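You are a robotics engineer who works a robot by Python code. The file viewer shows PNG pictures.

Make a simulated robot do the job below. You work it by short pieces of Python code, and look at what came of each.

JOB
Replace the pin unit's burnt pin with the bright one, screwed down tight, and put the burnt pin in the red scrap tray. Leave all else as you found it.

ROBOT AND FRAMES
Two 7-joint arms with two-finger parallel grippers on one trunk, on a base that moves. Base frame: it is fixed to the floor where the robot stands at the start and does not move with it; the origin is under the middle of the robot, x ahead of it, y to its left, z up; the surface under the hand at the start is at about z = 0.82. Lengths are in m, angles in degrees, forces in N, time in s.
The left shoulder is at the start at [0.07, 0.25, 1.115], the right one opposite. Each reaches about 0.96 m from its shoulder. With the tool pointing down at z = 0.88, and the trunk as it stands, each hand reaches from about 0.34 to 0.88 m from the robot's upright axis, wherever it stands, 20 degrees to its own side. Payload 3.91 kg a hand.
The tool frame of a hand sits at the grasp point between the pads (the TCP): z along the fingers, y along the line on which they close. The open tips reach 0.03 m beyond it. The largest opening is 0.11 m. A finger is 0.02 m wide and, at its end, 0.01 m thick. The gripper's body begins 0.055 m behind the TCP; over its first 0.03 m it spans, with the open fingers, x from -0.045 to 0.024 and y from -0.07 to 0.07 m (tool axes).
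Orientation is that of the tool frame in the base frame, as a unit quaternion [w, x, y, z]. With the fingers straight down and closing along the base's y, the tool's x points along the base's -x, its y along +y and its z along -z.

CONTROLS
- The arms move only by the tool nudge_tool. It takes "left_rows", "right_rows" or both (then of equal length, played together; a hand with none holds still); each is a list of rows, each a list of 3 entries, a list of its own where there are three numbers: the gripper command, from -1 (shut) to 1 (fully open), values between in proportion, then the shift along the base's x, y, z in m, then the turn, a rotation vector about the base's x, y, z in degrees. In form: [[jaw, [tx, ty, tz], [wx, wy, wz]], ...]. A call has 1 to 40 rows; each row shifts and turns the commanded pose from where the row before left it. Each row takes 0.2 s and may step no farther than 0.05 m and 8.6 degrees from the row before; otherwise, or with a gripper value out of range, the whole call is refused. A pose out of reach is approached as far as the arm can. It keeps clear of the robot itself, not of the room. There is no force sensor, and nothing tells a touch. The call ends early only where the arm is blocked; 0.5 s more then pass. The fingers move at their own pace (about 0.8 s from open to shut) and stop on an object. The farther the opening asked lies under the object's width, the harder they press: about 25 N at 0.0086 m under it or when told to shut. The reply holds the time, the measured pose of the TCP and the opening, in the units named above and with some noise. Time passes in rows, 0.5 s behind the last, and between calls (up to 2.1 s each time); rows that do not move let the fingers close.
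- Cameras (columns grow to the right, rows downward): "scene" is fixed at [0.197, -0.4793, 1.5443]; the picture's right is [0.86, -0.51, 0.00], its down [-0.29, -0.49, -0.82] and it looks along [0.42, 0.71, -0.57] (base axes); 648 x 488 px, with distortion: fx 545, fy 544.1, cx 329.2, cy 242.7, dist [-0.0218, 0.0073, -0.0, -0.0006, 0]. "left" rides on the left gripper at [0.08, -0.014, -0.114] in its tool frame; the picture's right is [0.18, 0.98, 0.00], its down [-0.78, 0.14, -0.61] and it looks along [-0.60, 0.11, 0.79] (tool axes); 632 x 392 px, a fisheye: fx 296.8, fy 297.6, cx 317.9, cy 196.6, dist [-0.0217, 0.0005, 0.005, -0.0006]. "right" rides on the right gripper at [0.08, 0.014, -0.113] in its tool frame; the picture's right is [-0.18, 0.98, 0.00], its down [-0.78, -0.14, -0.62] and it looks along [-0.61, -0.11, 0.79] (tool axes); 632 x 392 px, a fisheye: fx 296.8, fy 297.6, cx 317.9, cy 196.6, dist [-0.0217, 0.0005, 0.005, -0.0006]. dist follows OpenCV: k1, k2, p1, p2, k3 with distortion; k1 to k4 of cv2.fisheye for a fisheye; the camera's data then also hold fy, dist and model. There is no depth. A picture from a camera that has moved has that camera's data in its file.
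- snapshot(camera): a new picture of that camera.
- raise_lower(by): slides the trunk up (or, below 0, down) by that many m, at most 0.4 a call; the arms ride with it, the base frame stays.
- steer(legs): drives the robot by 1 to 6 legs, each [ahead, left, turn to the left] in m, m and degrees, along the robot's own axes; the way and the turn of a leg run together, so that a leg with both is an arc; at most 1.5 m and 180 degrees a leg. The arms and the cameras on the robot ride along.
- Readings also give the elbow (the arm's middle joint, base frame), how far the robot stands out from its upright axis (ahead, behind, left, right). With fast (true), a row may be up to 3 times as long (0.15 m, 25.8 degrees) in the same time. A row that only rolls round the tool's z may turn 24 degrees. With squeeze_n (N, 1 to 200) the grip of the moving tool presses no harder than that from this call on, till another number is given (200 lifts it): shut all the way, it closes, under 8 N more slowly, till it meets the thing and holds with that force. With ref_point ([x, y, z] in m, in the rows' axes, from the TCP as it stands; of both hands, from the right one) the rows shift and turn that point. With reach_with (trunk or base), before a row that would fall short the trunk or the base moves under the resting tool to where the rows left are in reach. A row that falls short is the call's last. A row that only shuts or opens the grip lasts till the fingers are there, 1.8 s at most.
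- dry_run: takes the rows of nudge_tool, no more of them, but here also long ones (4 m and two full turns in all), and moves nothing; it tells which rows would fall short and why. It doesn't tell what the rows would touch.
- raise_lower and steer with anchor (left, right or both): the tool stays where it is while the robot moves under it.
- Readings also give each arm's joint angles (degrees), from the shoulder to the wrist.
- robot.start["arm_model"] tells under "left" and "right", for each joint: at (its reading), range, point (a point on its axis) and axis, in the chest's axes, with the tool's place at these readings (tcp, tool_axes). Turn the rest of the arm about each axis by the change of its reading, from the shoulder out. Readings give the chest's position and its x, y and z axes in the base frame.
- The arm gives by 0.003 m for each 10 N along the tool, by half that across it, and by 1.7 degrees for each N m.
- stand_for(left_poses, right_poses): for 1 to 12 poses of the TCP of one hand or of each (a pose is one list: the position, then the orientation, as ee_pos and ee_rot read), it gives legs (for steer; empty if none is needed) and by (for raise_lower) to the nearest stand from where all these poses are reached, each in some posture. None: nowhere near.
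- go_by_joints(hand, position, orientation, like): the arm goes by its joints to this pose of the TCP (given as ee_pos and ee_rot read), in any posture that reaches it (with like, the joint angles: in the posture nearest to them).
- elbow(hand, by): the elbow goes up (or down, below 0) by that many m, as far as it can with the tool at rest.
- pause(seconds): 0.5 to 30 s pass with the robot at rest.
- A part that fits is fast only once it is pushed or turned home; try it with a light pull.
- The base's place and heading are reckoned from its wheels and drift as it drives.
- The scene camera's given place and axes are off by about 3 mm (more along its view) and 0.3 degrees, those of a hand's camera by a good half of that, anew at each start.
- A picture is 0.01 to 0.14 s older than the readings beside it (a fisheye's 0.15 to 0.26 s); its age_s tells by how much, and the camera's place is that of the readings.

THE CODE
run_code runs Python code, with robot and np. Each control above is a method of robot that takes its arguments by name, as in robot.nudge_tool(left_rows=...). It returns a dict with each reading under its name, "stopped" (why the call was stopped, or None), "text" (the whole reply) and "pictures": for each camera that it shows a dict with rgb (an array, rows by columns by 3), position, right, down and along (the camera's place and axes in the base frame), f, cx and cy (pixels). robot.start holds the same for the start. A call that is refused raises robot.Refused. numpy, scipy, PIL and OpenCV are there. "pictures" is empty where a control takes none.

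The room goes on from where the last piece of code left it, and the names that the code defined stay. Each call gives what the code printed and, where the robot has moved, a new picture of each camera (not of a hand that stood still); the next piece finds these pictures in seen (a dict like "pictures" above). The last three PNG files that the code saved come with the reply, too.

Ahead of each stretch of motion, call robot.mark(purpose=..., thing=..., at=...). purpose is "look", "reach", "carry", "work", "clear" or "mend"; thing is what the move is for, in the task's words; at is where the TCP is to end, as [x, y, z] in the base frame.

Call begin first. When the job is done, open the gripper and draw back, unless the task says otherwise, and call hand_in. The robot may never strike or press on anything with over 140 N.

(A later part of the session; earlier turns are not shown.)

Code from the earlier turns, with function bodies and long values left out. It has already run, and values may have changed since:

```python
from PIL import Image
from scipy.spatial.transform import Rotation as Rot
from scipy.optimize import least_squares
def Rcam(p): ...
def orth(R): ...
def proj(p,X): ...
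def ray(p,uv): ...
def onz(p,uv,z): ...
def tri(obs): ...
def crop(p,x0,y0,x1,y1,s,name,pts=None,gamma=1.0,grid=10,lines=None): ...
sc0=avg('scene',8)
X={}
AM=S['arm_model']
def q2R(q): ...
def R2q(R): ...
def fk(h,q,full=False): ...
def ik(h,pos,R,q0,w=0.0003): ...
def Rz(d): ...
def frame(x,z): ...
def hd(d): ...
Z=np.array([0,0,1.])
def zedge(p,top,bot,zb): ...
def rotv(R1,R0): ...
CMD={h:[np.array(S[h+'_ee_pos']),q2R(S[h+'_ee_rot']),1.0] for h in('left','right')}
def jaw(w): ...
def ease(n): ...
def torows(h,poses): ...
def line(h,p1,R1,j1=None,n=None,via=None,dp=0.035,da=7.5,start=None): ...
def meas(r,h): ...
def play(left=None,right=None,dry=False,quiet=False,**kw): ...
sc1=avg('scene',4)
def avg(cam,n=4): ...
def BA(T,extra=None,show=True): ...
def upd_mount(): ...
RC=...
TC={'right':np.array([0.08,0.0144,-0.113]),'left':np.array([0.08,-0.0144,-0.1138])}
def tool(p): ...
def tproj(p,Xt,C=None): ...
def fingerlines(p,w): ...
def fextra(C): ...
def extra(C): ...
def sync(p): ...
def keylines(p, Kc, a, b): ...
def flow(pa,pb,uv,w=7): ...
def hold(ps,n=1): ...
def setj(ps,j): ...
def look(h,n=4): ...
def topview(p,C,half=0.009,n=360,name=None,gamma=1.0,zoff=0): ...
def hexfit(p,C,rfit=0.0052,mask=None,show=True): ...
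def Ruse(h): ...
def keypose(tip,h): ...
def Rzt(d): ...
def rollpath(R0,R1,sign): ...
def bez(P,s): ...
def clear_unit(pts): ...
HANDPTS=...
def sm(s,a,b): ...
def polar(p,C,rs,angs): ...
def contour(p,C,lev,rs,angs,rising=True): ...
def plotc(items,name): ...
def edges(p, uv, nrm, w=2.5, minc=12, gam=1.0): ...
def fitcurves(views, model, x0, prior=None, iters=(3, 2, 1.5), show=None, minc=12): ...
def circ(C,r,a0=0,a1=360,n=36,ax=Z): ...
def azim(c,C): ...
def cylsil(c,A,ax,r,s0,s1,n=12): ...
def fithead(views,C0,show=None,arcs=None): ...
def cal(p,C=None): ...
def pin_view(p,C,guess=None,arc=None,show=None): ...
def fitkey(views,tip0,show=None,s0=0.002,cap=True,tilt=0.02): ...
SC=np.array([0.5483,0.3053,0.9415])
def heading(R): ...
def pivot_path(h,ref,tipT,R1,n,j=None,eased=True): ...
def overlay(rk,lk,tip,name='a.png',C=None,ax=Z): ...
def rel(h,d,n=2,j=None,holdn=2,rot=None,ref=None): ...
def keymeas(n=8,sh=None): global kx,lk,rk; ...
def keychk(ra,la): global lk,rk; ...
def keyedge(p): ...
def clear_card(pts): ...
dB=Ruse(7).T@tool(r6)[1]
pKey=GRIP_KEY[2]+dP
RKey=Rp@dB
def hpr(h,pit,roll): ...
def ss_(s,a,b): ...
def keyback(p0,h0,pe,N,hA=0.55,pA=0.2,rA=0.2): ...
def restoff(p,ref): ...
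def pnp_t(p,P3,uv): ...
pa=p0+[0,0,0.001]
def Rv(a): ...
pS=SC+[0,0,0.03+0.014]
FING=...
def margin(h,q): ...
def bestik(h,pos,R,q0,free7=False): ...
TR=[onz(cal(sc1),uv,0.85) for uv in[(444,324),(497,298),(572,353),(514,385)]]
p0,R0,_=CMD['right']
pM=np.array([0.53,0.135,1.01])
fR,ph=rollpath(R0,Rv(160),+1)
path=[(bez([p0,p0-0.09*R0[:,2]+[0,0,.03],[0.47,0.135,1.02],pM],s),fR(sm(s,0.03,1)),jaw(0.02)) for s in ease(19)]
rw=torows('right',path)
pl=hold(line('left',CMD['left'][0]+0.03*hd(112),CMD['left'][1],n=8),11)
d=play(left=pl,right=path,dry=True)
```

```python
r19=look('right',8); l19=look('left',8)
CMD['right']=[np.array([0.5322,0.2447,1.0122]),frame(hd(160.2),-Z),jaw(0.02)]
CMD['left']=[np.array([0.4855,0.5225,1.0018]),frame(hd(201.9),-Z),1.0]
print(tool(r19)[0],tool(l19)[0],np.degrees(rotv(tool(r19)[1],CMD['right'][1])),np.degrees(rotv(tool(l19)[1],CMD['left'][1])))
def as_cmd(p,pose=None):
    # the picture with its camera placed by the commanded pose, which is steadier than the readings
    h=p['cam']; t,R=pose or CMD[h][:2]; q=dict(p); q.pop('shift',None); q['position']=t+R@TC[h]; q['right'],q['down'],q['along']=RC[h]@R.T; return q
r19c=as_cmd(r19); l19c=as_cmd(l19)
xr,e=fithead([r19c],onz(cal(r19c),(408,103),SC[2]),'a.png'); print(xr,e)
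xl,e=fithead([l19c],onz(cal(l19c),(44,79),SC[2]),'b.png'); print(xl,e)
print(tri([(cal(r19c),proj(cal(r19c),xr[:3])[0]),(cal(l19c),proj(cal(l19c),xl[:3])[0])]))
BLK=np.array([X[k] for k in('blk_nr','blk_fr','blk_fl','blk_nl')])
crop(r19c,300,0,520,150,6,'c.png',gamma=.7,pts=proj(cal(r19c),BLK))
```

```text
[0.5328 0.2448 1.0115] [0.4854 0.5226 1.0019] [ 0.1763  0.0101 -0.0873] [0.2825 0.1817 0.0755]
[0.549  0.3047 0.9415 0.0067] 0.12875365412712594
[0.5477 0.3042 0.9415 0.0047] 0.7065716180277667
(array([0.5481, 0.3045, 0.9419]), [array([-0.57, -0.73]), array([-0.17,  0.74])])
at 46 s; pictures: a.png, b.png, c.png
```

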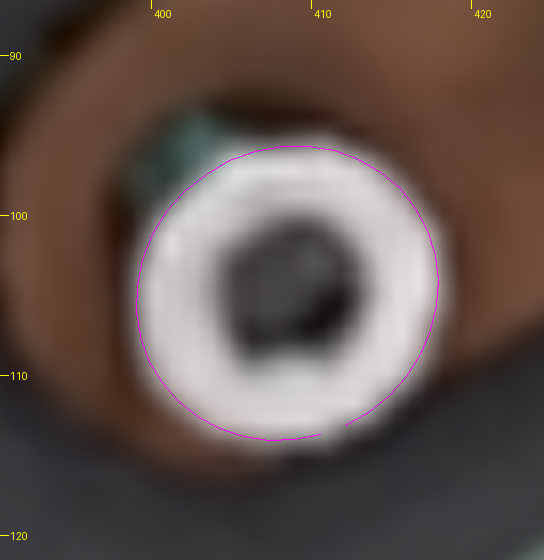

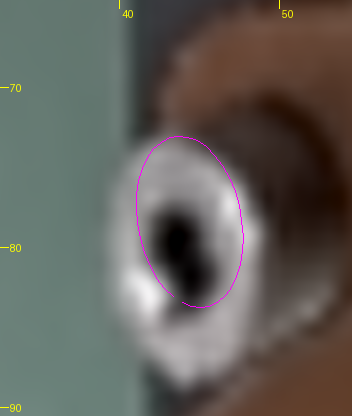

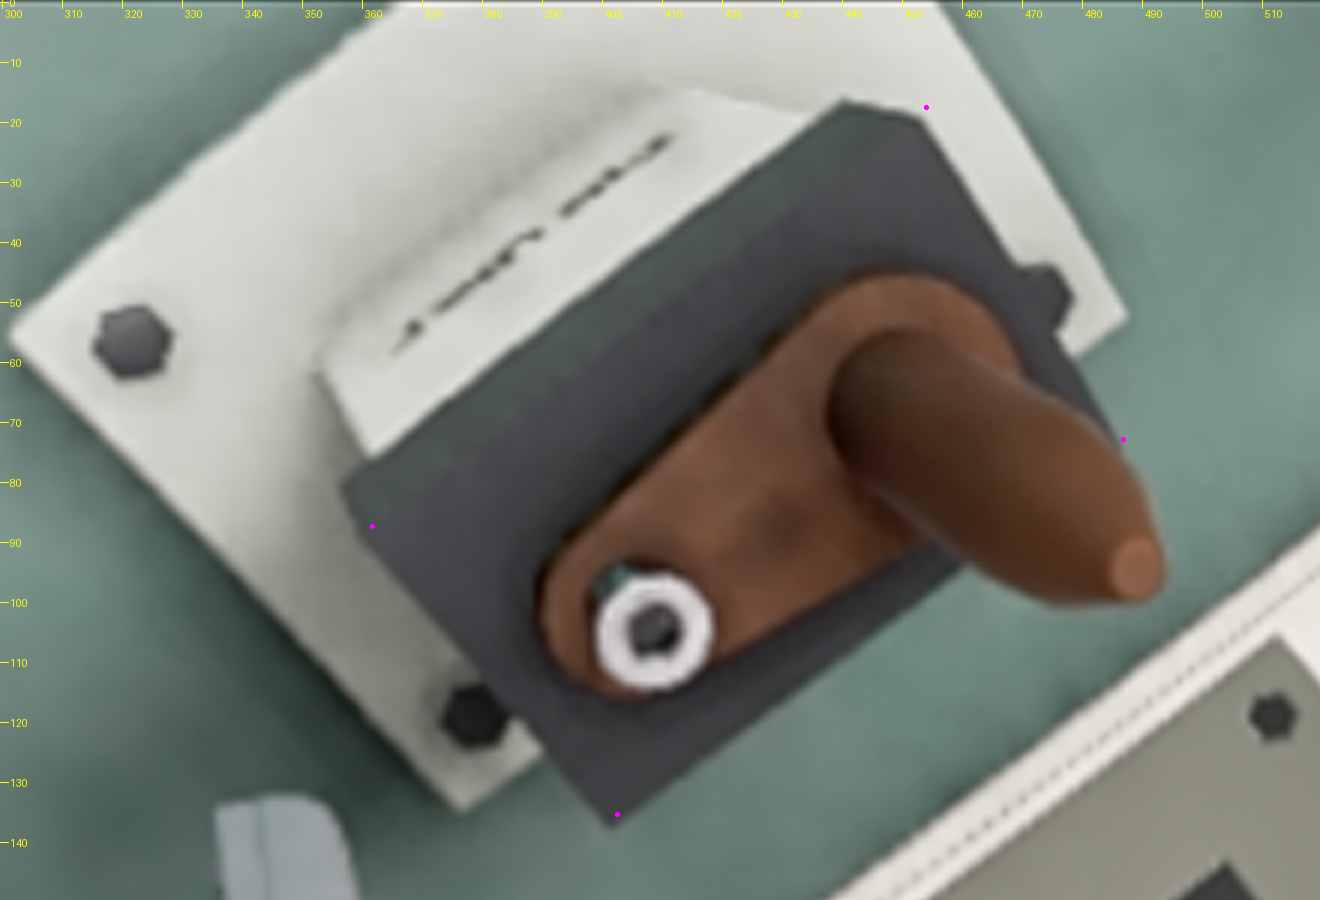

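```python
SR=np.array([0.549,0.3047,0.9415])   # screw top in the right hand's command frame
def Rv(a): return frame(hd(a),-Z)
p0=CMD['right'][0]; pS=SR+[0,0,0.038]; A=160.2
path=[(bez([p0,[0.545,0.29,1.01],pS],s),Rv(A-70*s),jaw(0.02)) for s in ease(11)]; A-=70
print([round(clear_unit(np.vstack([HANDPTS,FING])@R.T+p)*1000) for p,R,_ in path])
d=play(right=path,dry=True)
if 'every row' in d['text']:
    r=play(right=hold(path,1)); print([l for l in r['text'].split('\n') if 'allow' in l])
    rA=as_cmd(look('right',8)); xa,e=fithead([rA],SR,'a.png'); print(xa,e)
```

```text
[49, 48, 42, 37, 33, 29, 24, 18, 15, 13, 12]
every row is in reach
Traceback (most recent call last):
  File "code50", line 9, in <module>
    r=play(right=hold(path,1)); print([l for l in r['text'].split('\n') if 'allow' in l])
  File "code7", line 46, in play
    r=robot.nudge_tool(**a,**kw); LOG.append(r)
Refused: row 4 steps farther than a row can; nothing moved
at 46 s; pictures: scene
```

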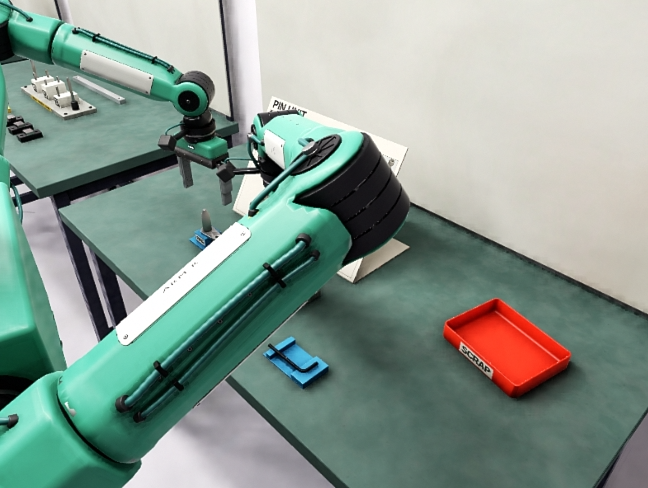

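```python
A=160.2
path=[(bez([p0,[0.545,0.29,1.01],pS],s),Rv(A-70*s),jaw(0.02)) for s in ease(12)]
r=play(right=hold(path,1)); A-=70; print([l for l in r['text'].split('\n') if 'allow' in l])
rA=as_cmd(look('right',8)); xa,e=fithead([rA],SR,'a.png'); print(xa,e)
```

```text
right t 49.0 pos [0.5491 0.3038 0.9794] err mm [ 0.1 -0.9 -0.1] deg [-0.16 -0.16 -0.12] w 0.0203 q [118.7, -14.5, -119.1, 71.0, -49.5, 69.4, -19.9]
["right joints allow a turn about the tool's z of: [70.0, -160.0]"]
[0.5484 0.3049 0.9415 0.0063] 0.2644273286886866
at 49 s; pictures: scene, right, a.png
```

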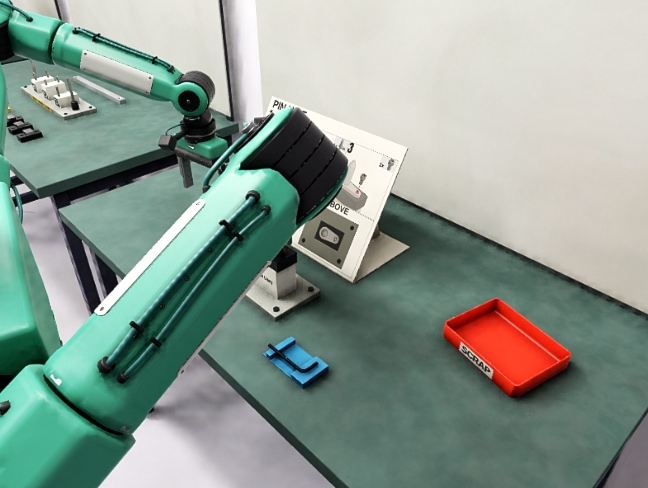

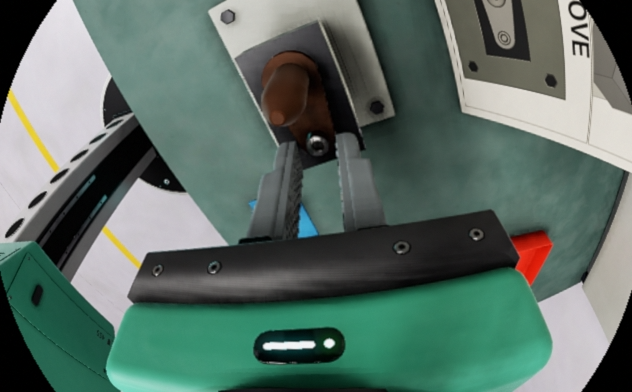

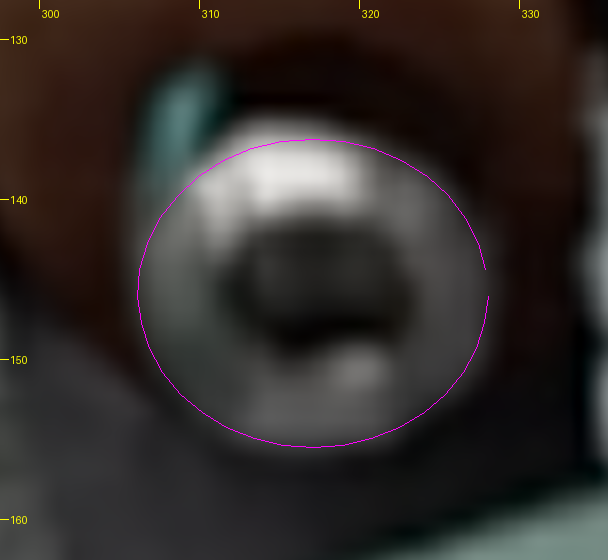

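```python
print(r['text'])
def roll(deg,j=None,step=23.5,dz=0.0,h='right'):
    p0,R0,j0=CMD[h]; j=j0 if j is None else j
    n=int(np.ceil(abs(deg)/step)); return [(p0+[0,0,dz*(i+1)/n],Rz(deg*(i+1)/n)@R0,j) for i in range(n)]
play(right=roll(-188),dry=True); play(right=roll(-188,step=8),dry=True); play(right=roll(150),dry=True);
```

```text
time_s: 49.0
left_ee_pos: [0.4856, 0.523, 1.0019]
left_ee_rot: [-0.002, -0.19, 0.982, 0.003]
left_grip_width: 0.1097
left_joint angles: [-22.4, 124.8, 15.8, 115.0, 115.8, -68.6, 53.7]
left_elbow: [0.1778, 0.6877, 1.3208]
right_ee_pos: [0.5491, 0.3038, 0.9794]
right_ee_rot: [0.002, 0.707, 0.708, 0.0]
right_grip_width: 0.0203
right_joint angles: [118.7, -14.5, -119.1, 71.0, -49.5, 69.4, -19.9]
right_elbow: [0.4113, -0.0232, 1.2927]
right joints allow a turn about the tool's z of: [70.0, -160.0]
trunk travel left (down, up): [-0.549, 0.391]
robot x, y, heading: [-0.0001, 0.1093, -0.0]
stands out: [0.604, 0.29, 0.666, 0.32]
chest position: [0.006, 0.1126, 1.1137]
chest axes: [[1.0, -0.0003, -0.0036], [0.0003, 1.0, -0.0023], [0.0036, 0.0023, 1.0]]
every row is in reach
every row is in reach
every row is in reach
at 49 s; pictures: scene
```

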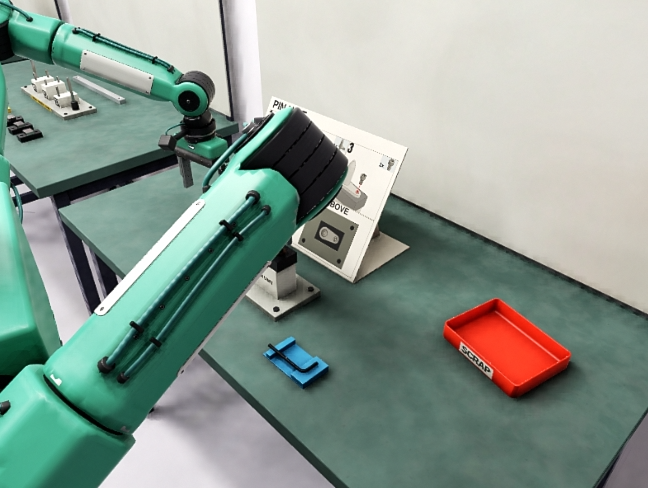

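```python
r=play(right=hold(roll(-180),2)); A-=180; print([l for l in r['text'].split('\n') if 'allow' in l or 'right_elbow' in l])
rB=as_cmd(look('right',8)); xb,e=fithead([rB],SR,'a.png'); print(xb,e)
print(tri([(cal(rA),proj(cal(rA),xa[:3])[0]),(cal(rB),proj(cal(rB),xb[:3])[0])]))
lB=look('left',6); crop(lB,0,40,110,130,9,'b.png',gamma=.7)
```

```text
right t 51.2 pos [0.5492 0.3038 0.9792] err mm [ 0.2 -0.9 -0.3] deg [-0.    0.32 -0.2 ] w 0.0203 q [121.8, -16.3, -123.7, 70.8, -42.7, 66.7, 157.1]
['right_elbow: [0.3995, -0.0115, 1.3059]', "right joints allow a turn about the tool's z of: [20.0, -340.0]"]
[0.5489 0.3051 0.9415 0.0066] 0.4134824725506707
(array([0.5486, 0.305 , 0.9417]), [array([ 0.41, -0.  ]), array([ 0.41, -0.  ])])
at 51 s; pictures: scene, right, a.png, b.png
```

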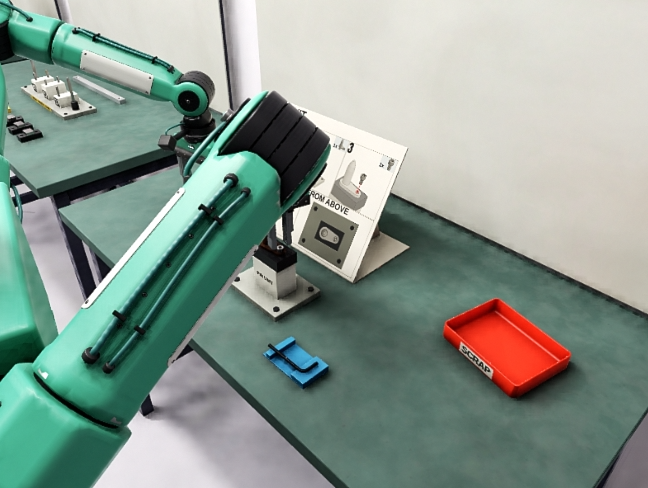

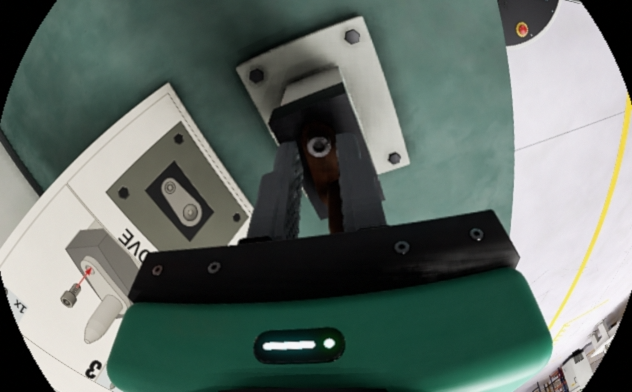

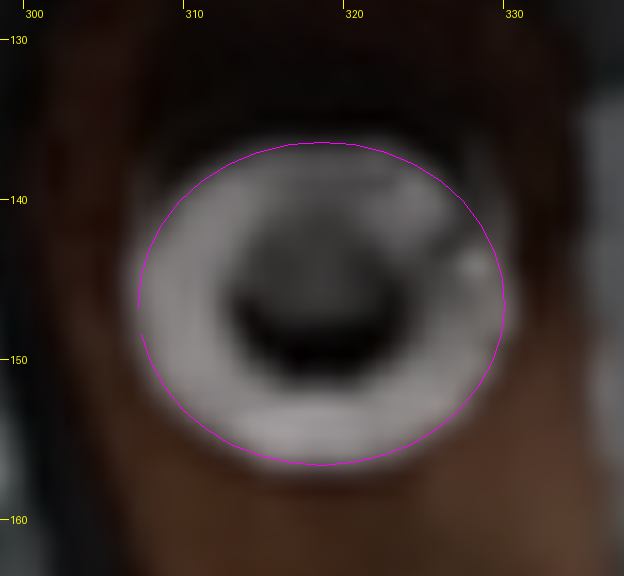

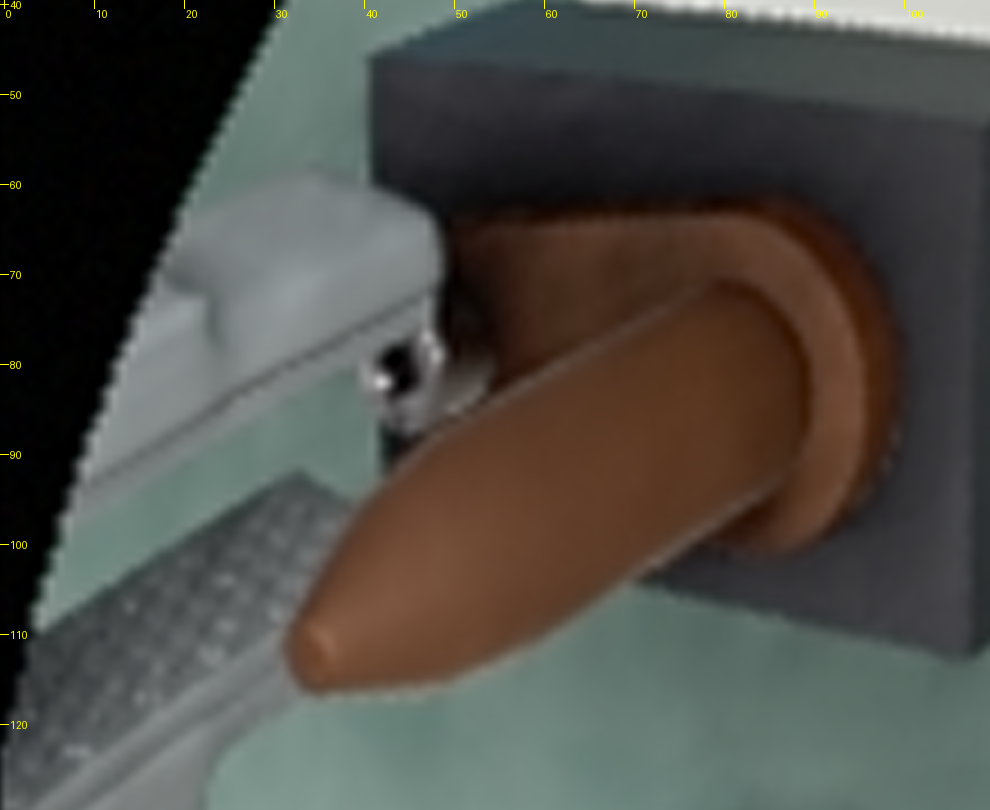

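```python
SR=np.array([0.5486,0.3050,0.9417])
CMD['right'][1]=Rot.from_rotvec(np.radians([0.05,0.2,0])).as_matrix()@Rv(A)
pG=SR+[0,0,0.03-0.0058]
robot.mark(purpose='reach',thing='screw',at=[float(a) for a in pG])
path=line('right',pG,Rv(A),n=4)
r=play(right=path+[(pG,Rv(A),jaw(0.02)),(pG,Rv(A),-1),(pG,Rv(A),-1)])
rG0=as_cmd(look('right',8)); lG0=look('left',6)
def pair(a,b,name='a.png',g=.55):
    ia=crop(a,280,110,360,190,9,None,gamma=g); ib=crop(b,10,50,80,110,12,None,gamma=g)
    im=Image.new('RGB',(1565,720)); im.paste(ia,(0,0)); im.paste(ib,(725,0)); im.save(name)
pair(rG0,lG0)
```

```text
right t 52.9 pos [0.5483 0.3047 0.9652] err mm [-0.3 -0.3 -0.7] deg [-0.49 -0.   -0.04] w 0.012 q [121.0, -16.9, -124.5, 71.1, -43.4, 65.6, 157.4]
at 53 s; pictures: scene, right, a.png
```

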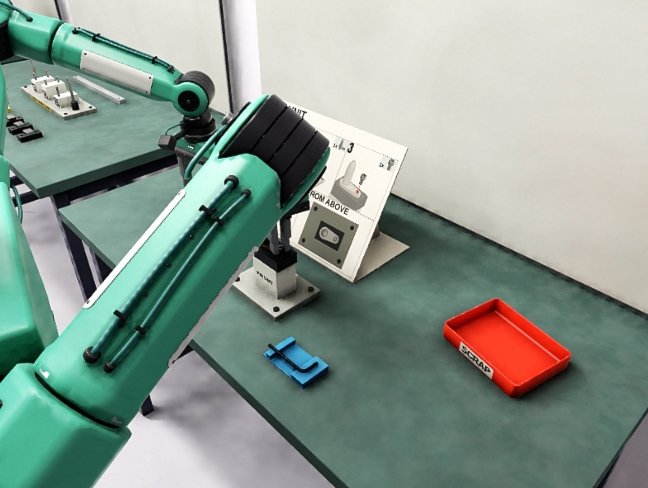

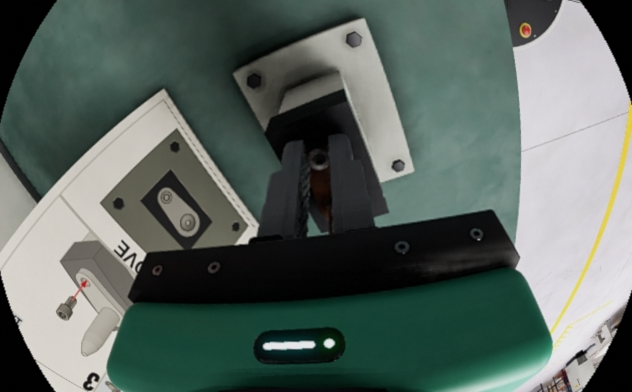

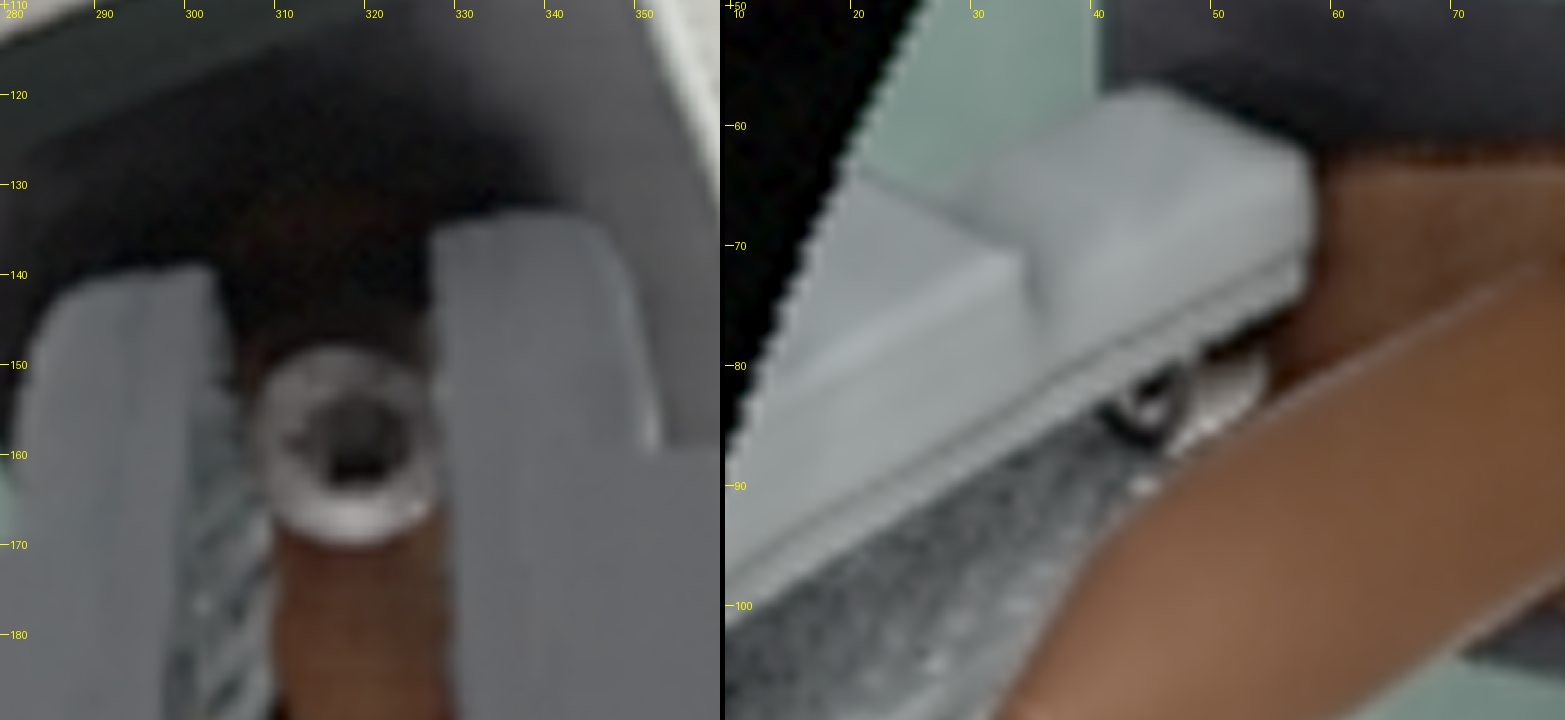

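```python
robot.mark(purpose='work',thing='screw, turning it out',at=[float(a) for a in pG+[0,0,.006]])
def chain(h,*fs):
    st=CMD[h]; out=[]
    for f in fs:
        ps=f(); out+=ps; CMD[h]=list(ps[-1])
    CMD[h]=st; return out
def stay(j,n=1,dz=0,h='right'):
    p,R,_=CMD[h]; return [(p+[0,0,dz],R,j)]*n
path=chain('right',lambda:stay(-1,1,0.0008),lambda:hold(roll(320),1))
r=play(right=path); A+=320
rG1=as_cmd(look('right',8)); lG1=look('left',6); pair(rG1,lG1)
print(np.array(flow(rG0,rG1,(318,159),10))-(318,159))
```

```text
right t 56.4 pos [0.5484 0.3046 0.966 ] err mm [-0.2 -0.4 -0.7] deg [0.06 0.15 0.37] w 0.0121 q [97.9, -8.8, -93.2, 71.1, -81.1, 88.2, -150.9]
[-0.1062 -0.6401]
at 56 s; pictures: scene, right, a.png
```

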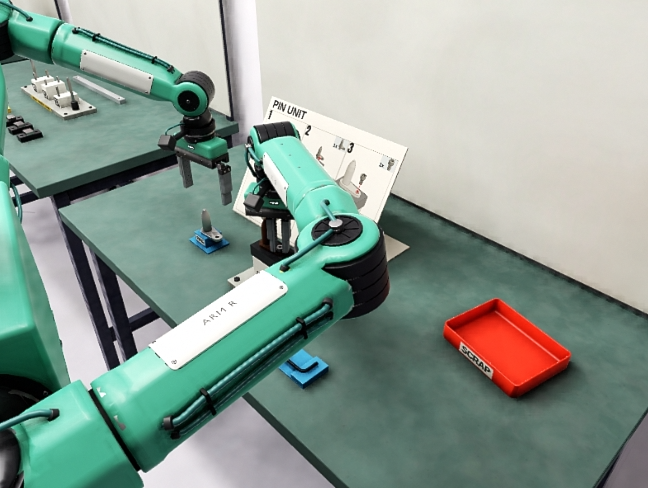

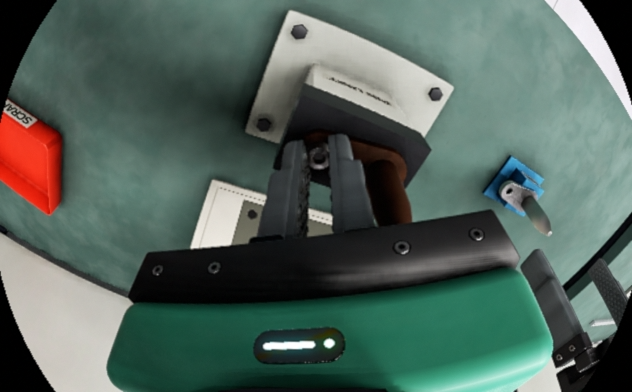

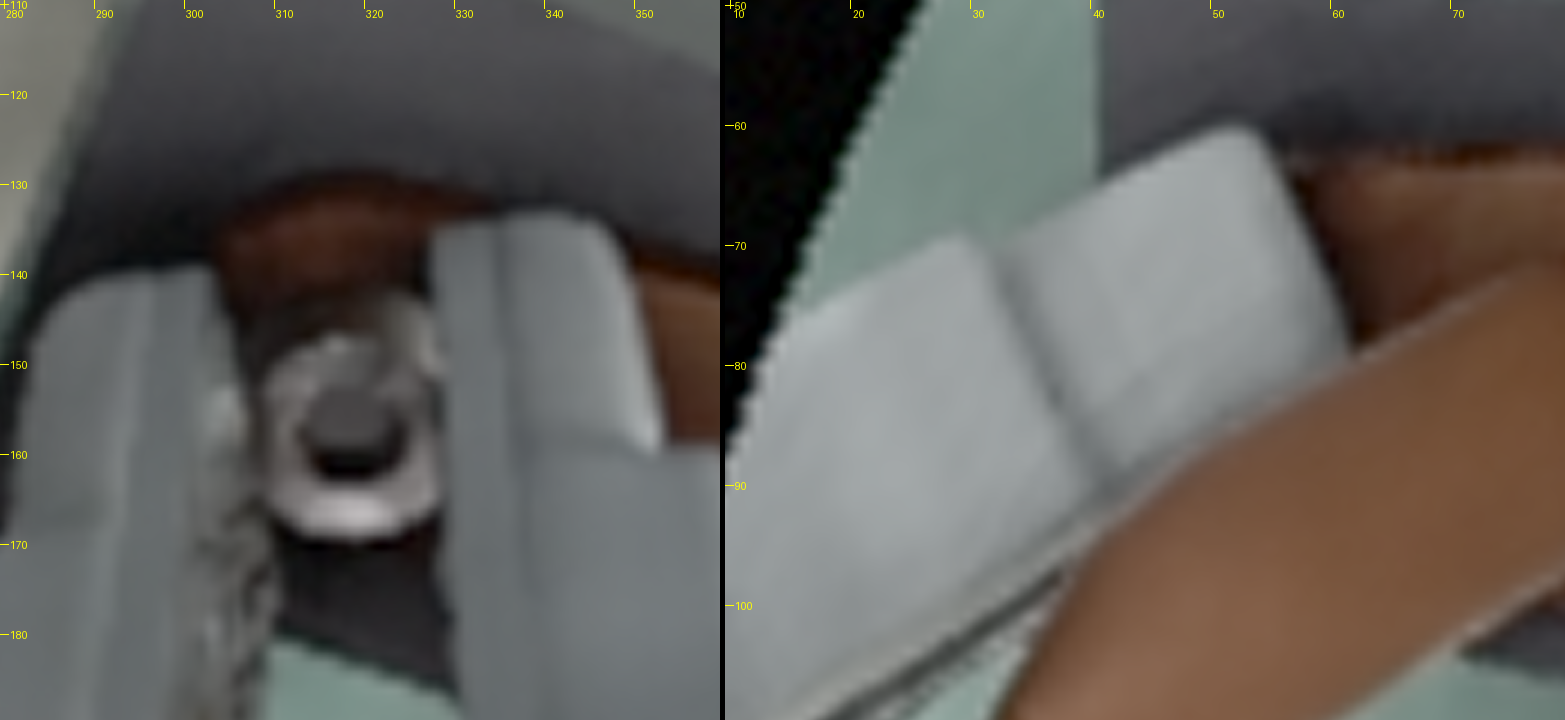

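```python
JO=jaw(0.0185)
path=chain('right',lambda:stay(JO,2),lambda:hold(roll(-320),2))
r=play(right=path); A-=320
rO1=as_cmd(look('right',8)); lO1=look('left',8); pair(rO1,lO1)
print('R head',np.array(flow(rG0,rO1,(318,159),9))-(318,159),'R plate corner',np.array(flow(rG0,rO1,(254,80),9))-(254,80),'per mm',tproj(rG0,[0,0,.023])[0]-tproj(rG0,[0,0,.024])[0])
print('L head',np.array(flow(lB,lO1,(45,83),5))-(45,83),'per mm',proj(cal(l19c),SC+[0,0,.001])[0]-proj(cal(l19c),SC)[0])
ims=[crop(p,28,65,64,97,16,None,gamma=.6,grid=5) for p in(l19,lG0,lO1)]; Image.fromarray(np.hstack([np.array(i) for i in ims])).save('b.png')
```

```text
right t 60.2 pos [0.5477 0.3035 0.9664] err mm [-0.9 -1.5 -0.3] deg [ 0.   0.  -0.2] w 0.0183 q [118.1, -14.7, -120.4, 71.5, -49.2, 67.6, 160.4]
R head [0.1385 1.6742] R plate corner [-0.0504 -0.3449] per mm [0.005  0.9518]
L head [-0.6683  0.1213] per mm [-0.792   0.4305]
at 60 s; pictures: scene, right, a.png, b.png
```

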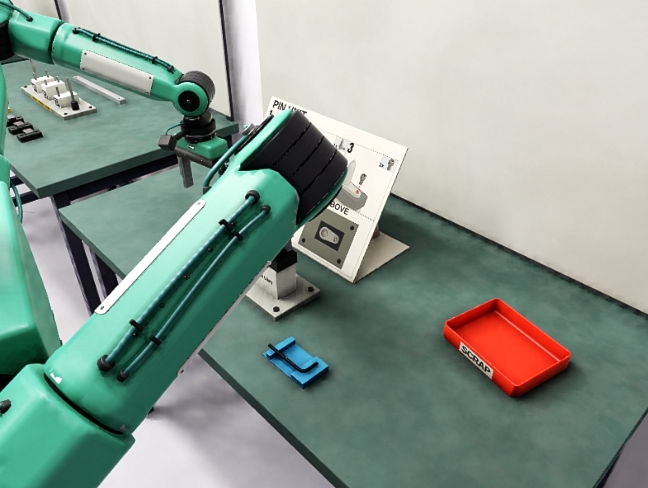

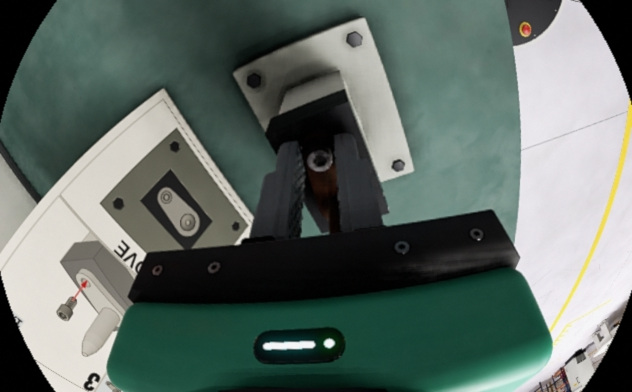

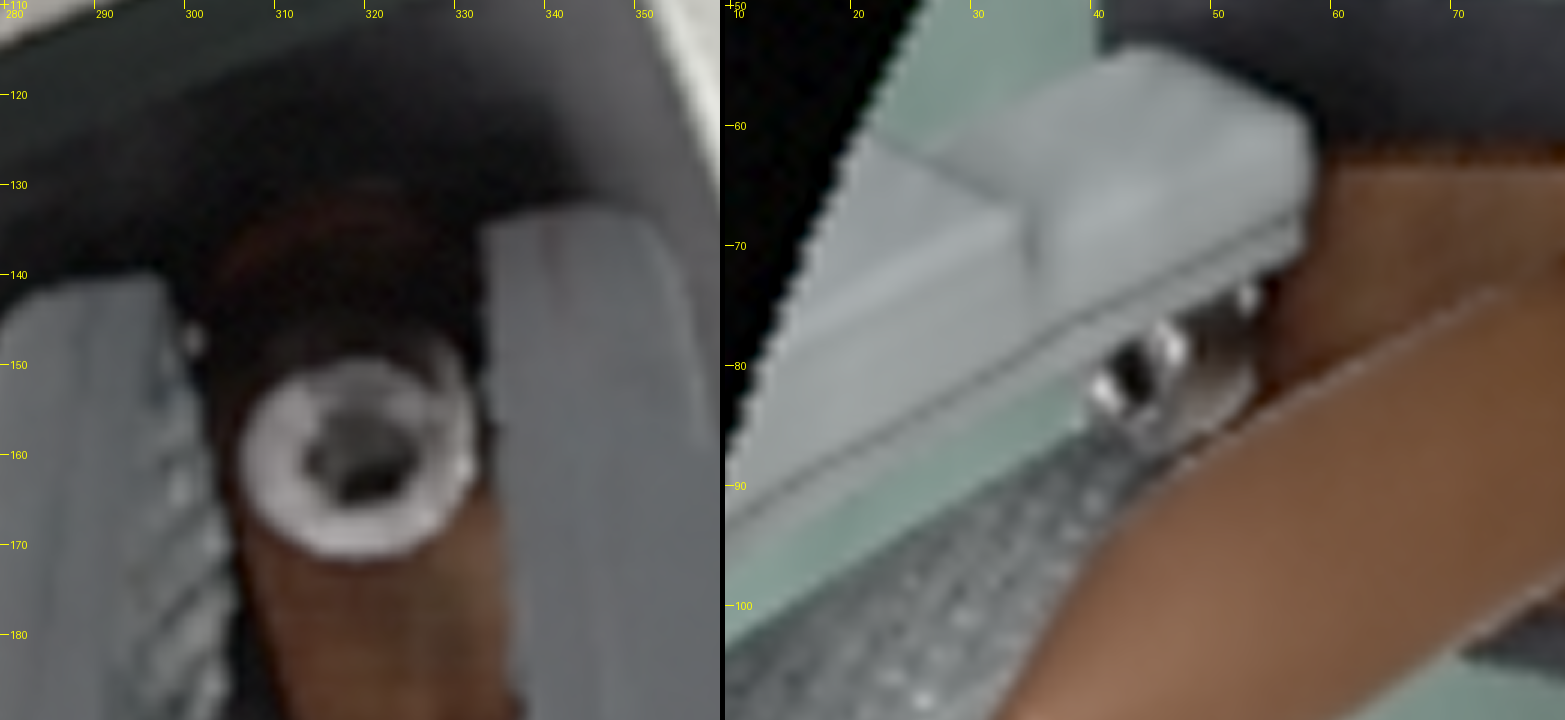

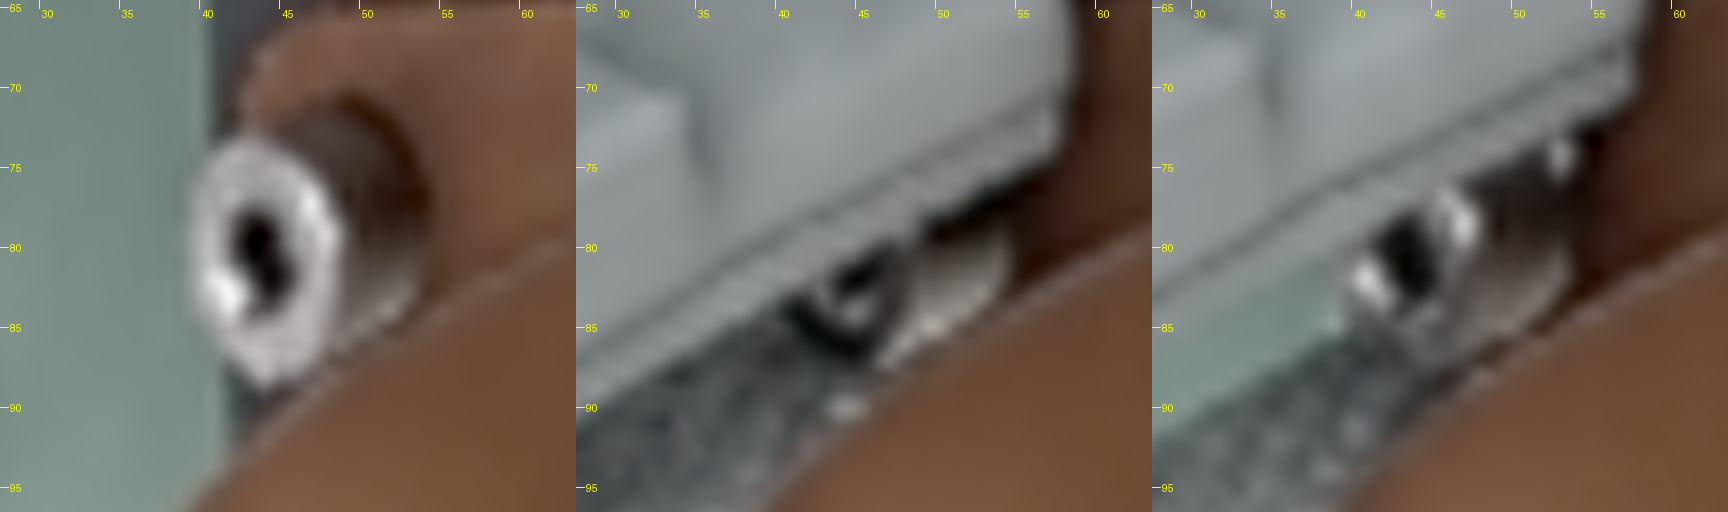

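```python
ZG=pG[2]; NST=1
def handrise(rp,lp):
    a=np.array(flow(lG1,lp,(52.5,61),7))-(52.5,61); k=np.array([-0.88,0.33])
    pts=[(299,31),(435,94),(263,124),(430,150),(313,67)]
    c=cal(rG1); P3=[onz(c,uv,z) for uv,z in zip(pts,(.836,.836,.836,.928,.832))]
    uv=np.array([flow(rG1,rp,q,7) for q in pts])
    s=least_squares(lambda d:(proj(c,np.array(P3)-d)-uv).ravel(),np.zeros(3),x_scale=.001)
    print('hand rise since stroke 1: left cam',round(a@k/(k@k),2),np.round(a,2),'right cam',np.round(s.x*1000,2),'commanded',round((CMD['right'][0][2]-ZG-0.0008)*1000,2),'head in hand',np.round(np.array(flow(rG1,rp,(318,159),9))-(318,159),2))
def stroke(pull=0.0025):
    global A,NST,rS,lS
    z=CMD['right'][0][2]; dz=ZG+0.0011*NST-z
    path=chain('right',lambda:stay(JO,1,dz) if abs(dz)>0.0005 else stay(-1,1,dz),lambda:stay(-1,2),lambda:stay(-1,1,0.0009),lambda:roll(320),lambda:stay(-1,3,pull) if pull else stay(-1,1))
    r=play(right=path); A+=320; NST+=1
    rS=as_cmd(look('right',6)); lS=look('left',6); pair(rS,lS); handrise(rS,lS)
def unwind():
    global A
    z=CMD['right'][0][2]; dz=ZG+0.0011*NST-z
    r=play(right=chain('right',lambda:stay(-1,1,dz),lambda:stay(JO,2),lambda:roll(-320)),quiet=True); A-=320
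stroke()
```

```text
right t 64.8 pos [0.5482 0.3052 0.9673] err mm [-0.4  0.2 -3.1] deg [-0.25  0.26  0.37] w 0.0121 q [97.9, -8.9, -93.2, 71.3, -81.2, 88.6, -150.7]
hand rise since stroke 1: left cam 0.31 [-0.89 -1.57] right cam [-2.43 -3.6   0.31] commanded 3.7 head in hand [0.16 2.92]
at 65 s; pictures: scene, right, a.png
```

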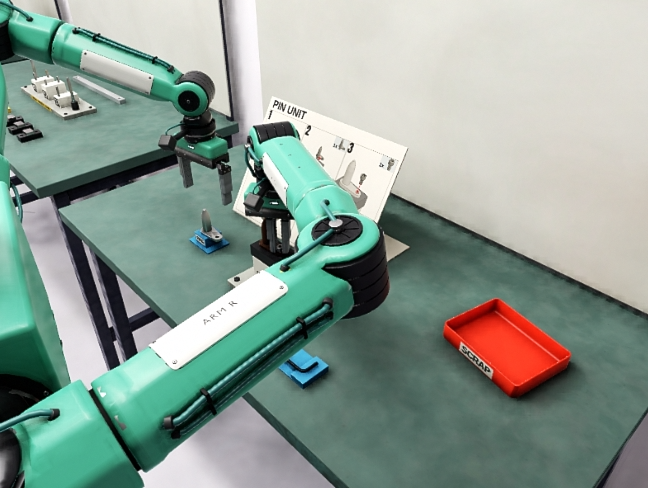

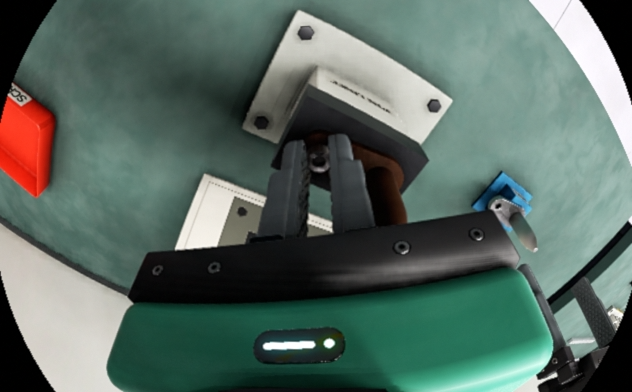

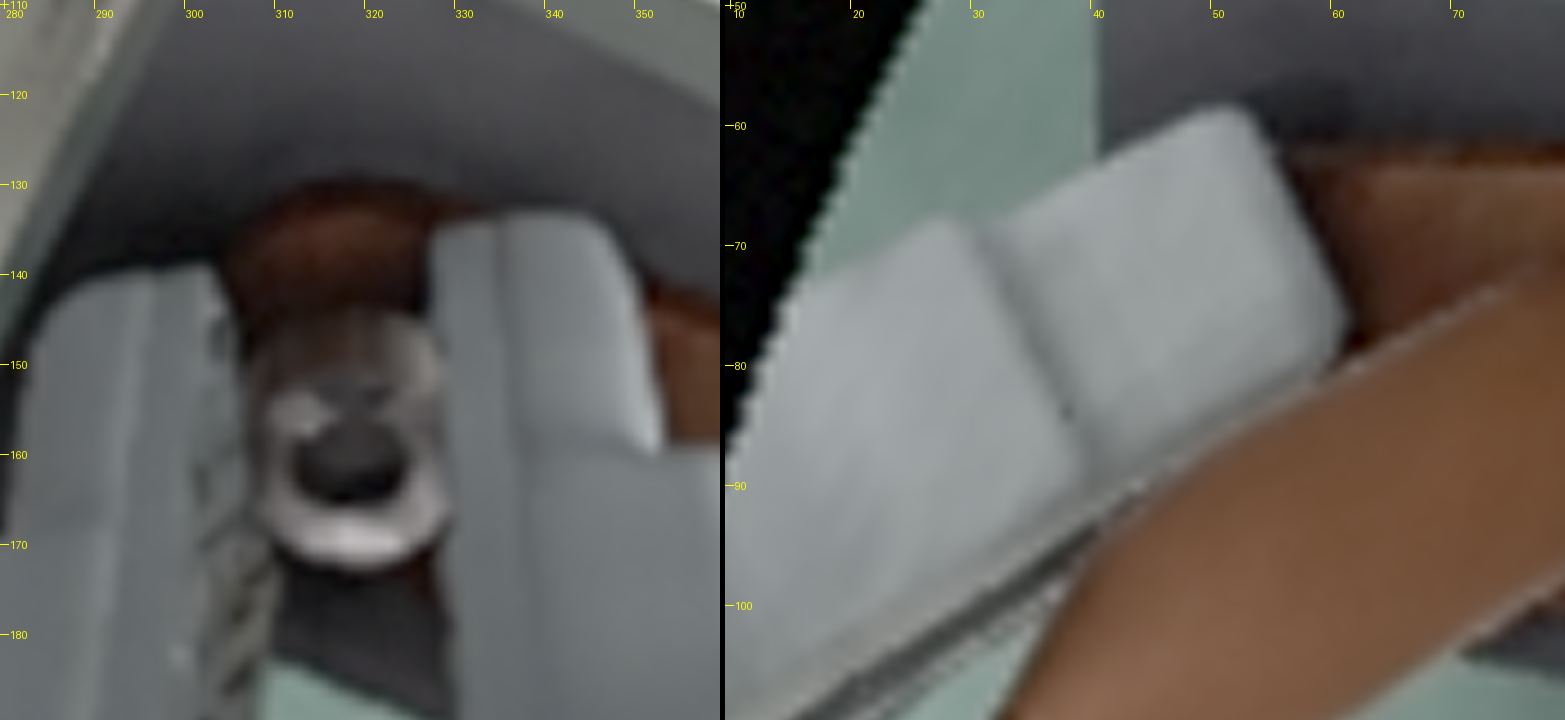

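```python
rG1,lG1=rS,lS
def unwind():
    global A,rO,lO
    z=CMD['right'][0][2]; dz=ZG+0.0011*NST-z
    r=play(right=chain('right',lambda:stay(-1,1,dz),lambda:stay(JO,2),lambda:hold(roll(-320),2))); A-=320
    rO=as_cmd(look('right',6)); lO=look('left',6)
    C=SR+[0,0,0.0011*NST]; x,e=fithead([rO],C); print('head offset from the hand axis',np.round((x[:2]-CMD['right'][0][:2])*1000,2),'r',round(x[3]*1000,2),round(e,2),'L head',np.round(np.array(flow(lO1,lO,(47,80),5))-(47,80),2))
    pair(rO,lO); return x
x=unwind()
```

```text
right t 68.8 pos [0.5483 0.3034 0.9676] err mm [-0.3 -1.6 -0.5] deg [-0.08  0.08 -0.2 ] w 0.018 q [117.5, -14.4, -119.3, 71.3, -50.5, 68.5, 160.9]
head offset from the hand axis [0.26 1.21] r 6.61 0.34 L head [-0.85  0.71]
at 69 s; pictures: scene, right, a.png
```

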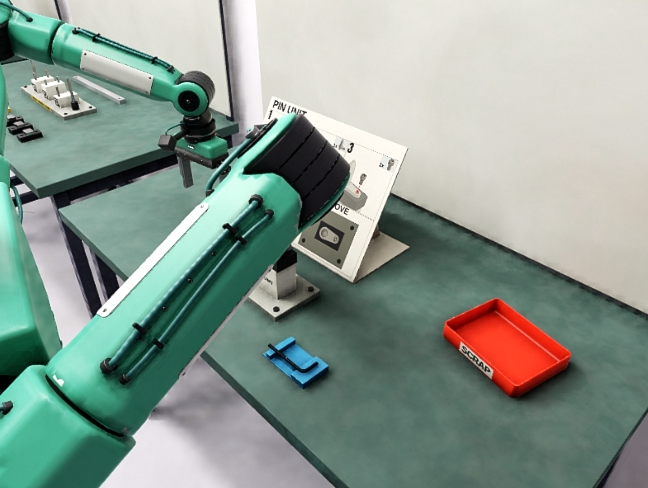

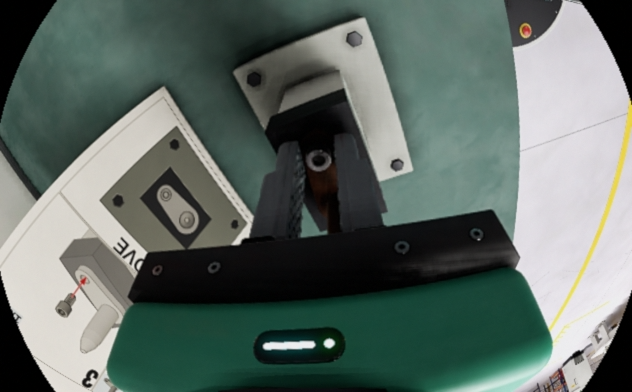

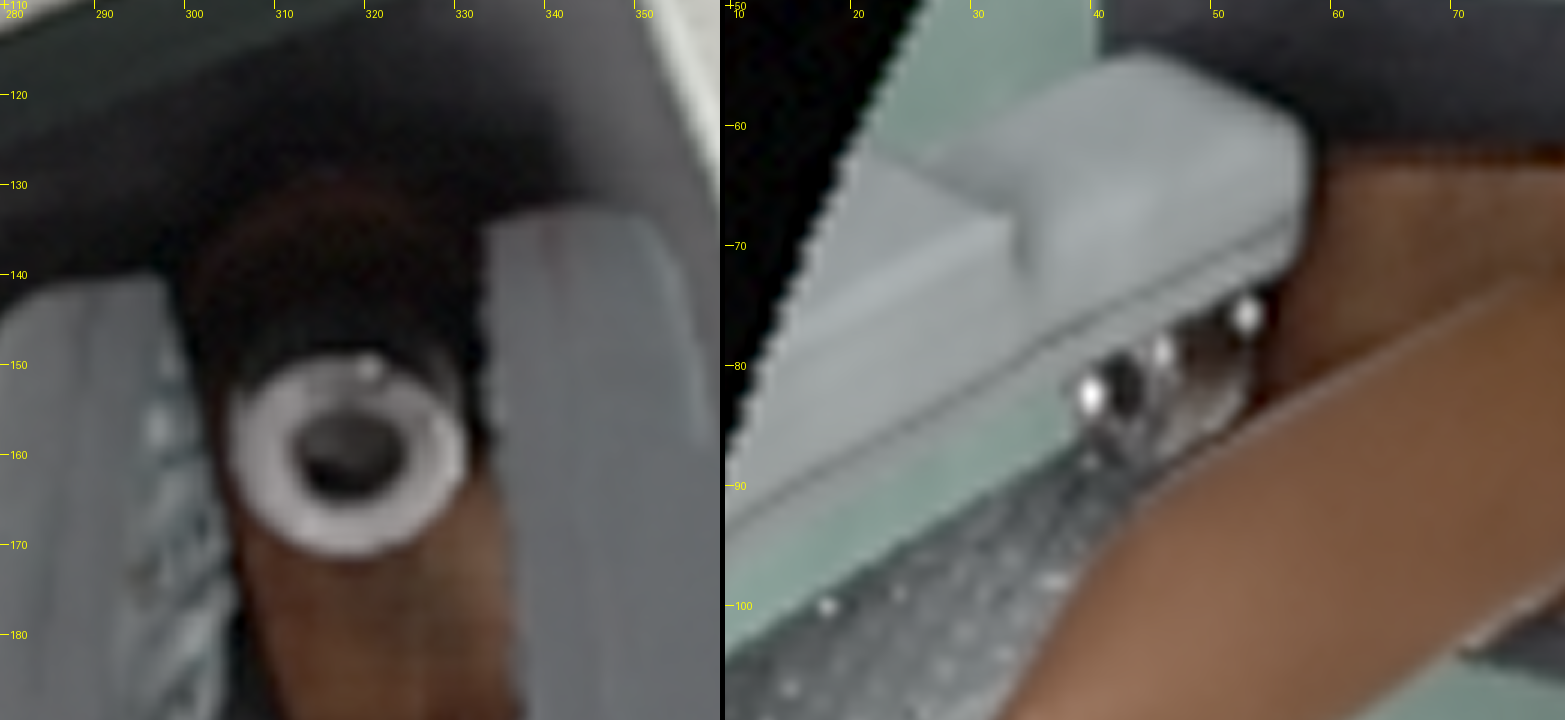

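```python
def stroke(pull=0.0025,dxy=(0,0)):
    global A,NST,rS,lS
    p,R,j=CMD['right']; p1=np.array([p[0]+dxy[0],p[1]+dxy[1],ZG+0.0011*NST])
    pre=[(p1,R,JO)]*2 if np.linalg.norm(p1-p)>0.0004 else []
    path=chain('right',lambda:pre+[(p1,R,-1)]*2,lambda:stay(-1,1,0.0009),lambda:roll(320),lambda:stay(-1,3,pull))
    r=play(right=path); A+=320; NST+=1
    rS=as_cmd(look('right',6)); lS=look('left',6); pair(rS,lS); handrise(rS,lS)
def handrise(rp,lp):
    a=np.array(flow(lG1,lp,(51.5,59.5),7))-(51.5,59.5); k=np.array([-0.88,0.33])
    pts=[(305,33),(433,105),(261,122),(428,159),(317,68)]
    c=cal(rG1); P3=[onz(c,uv,z) for uv,z in zip(pts,(.836,.836,.836,.928,.832))]
    uv=np.array([flow(rG1,rp,q,7) for q in pts])
    s=least_squares(lambda d:(proj(c,np.array(P3)-d)-uv).ravel(),np.zeros(3),x_scale=.001)
    print('hand rise since stroke 2: left cam',round(a@k/(k@k),2),np.round(a,2),'right cam',np.round(s.x*1000,2),'head in hand',np.round(np.array(flow(rG1,rp,(318,162),9))-(318,162),2))
stroke(dxy=(0.0002,0.001))
```

```text
right t 73.4 pos [0.5486 0.3051 0.9681] err mm [-0.2 -0.9 -3.4] deg [-0.26  0.01 -0.04] w 0.0118 q [98.0, -9.0, -93.0, 71.1, -81.4, 88.7, -150.3]
hand rise since stroke 2: left cam 0.39 [0.05 1.17] right cam [1.59 0.97 0.54] head in hand [-0.47 -1.66]
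at 73 s; pictures: scene, right, a.png
```

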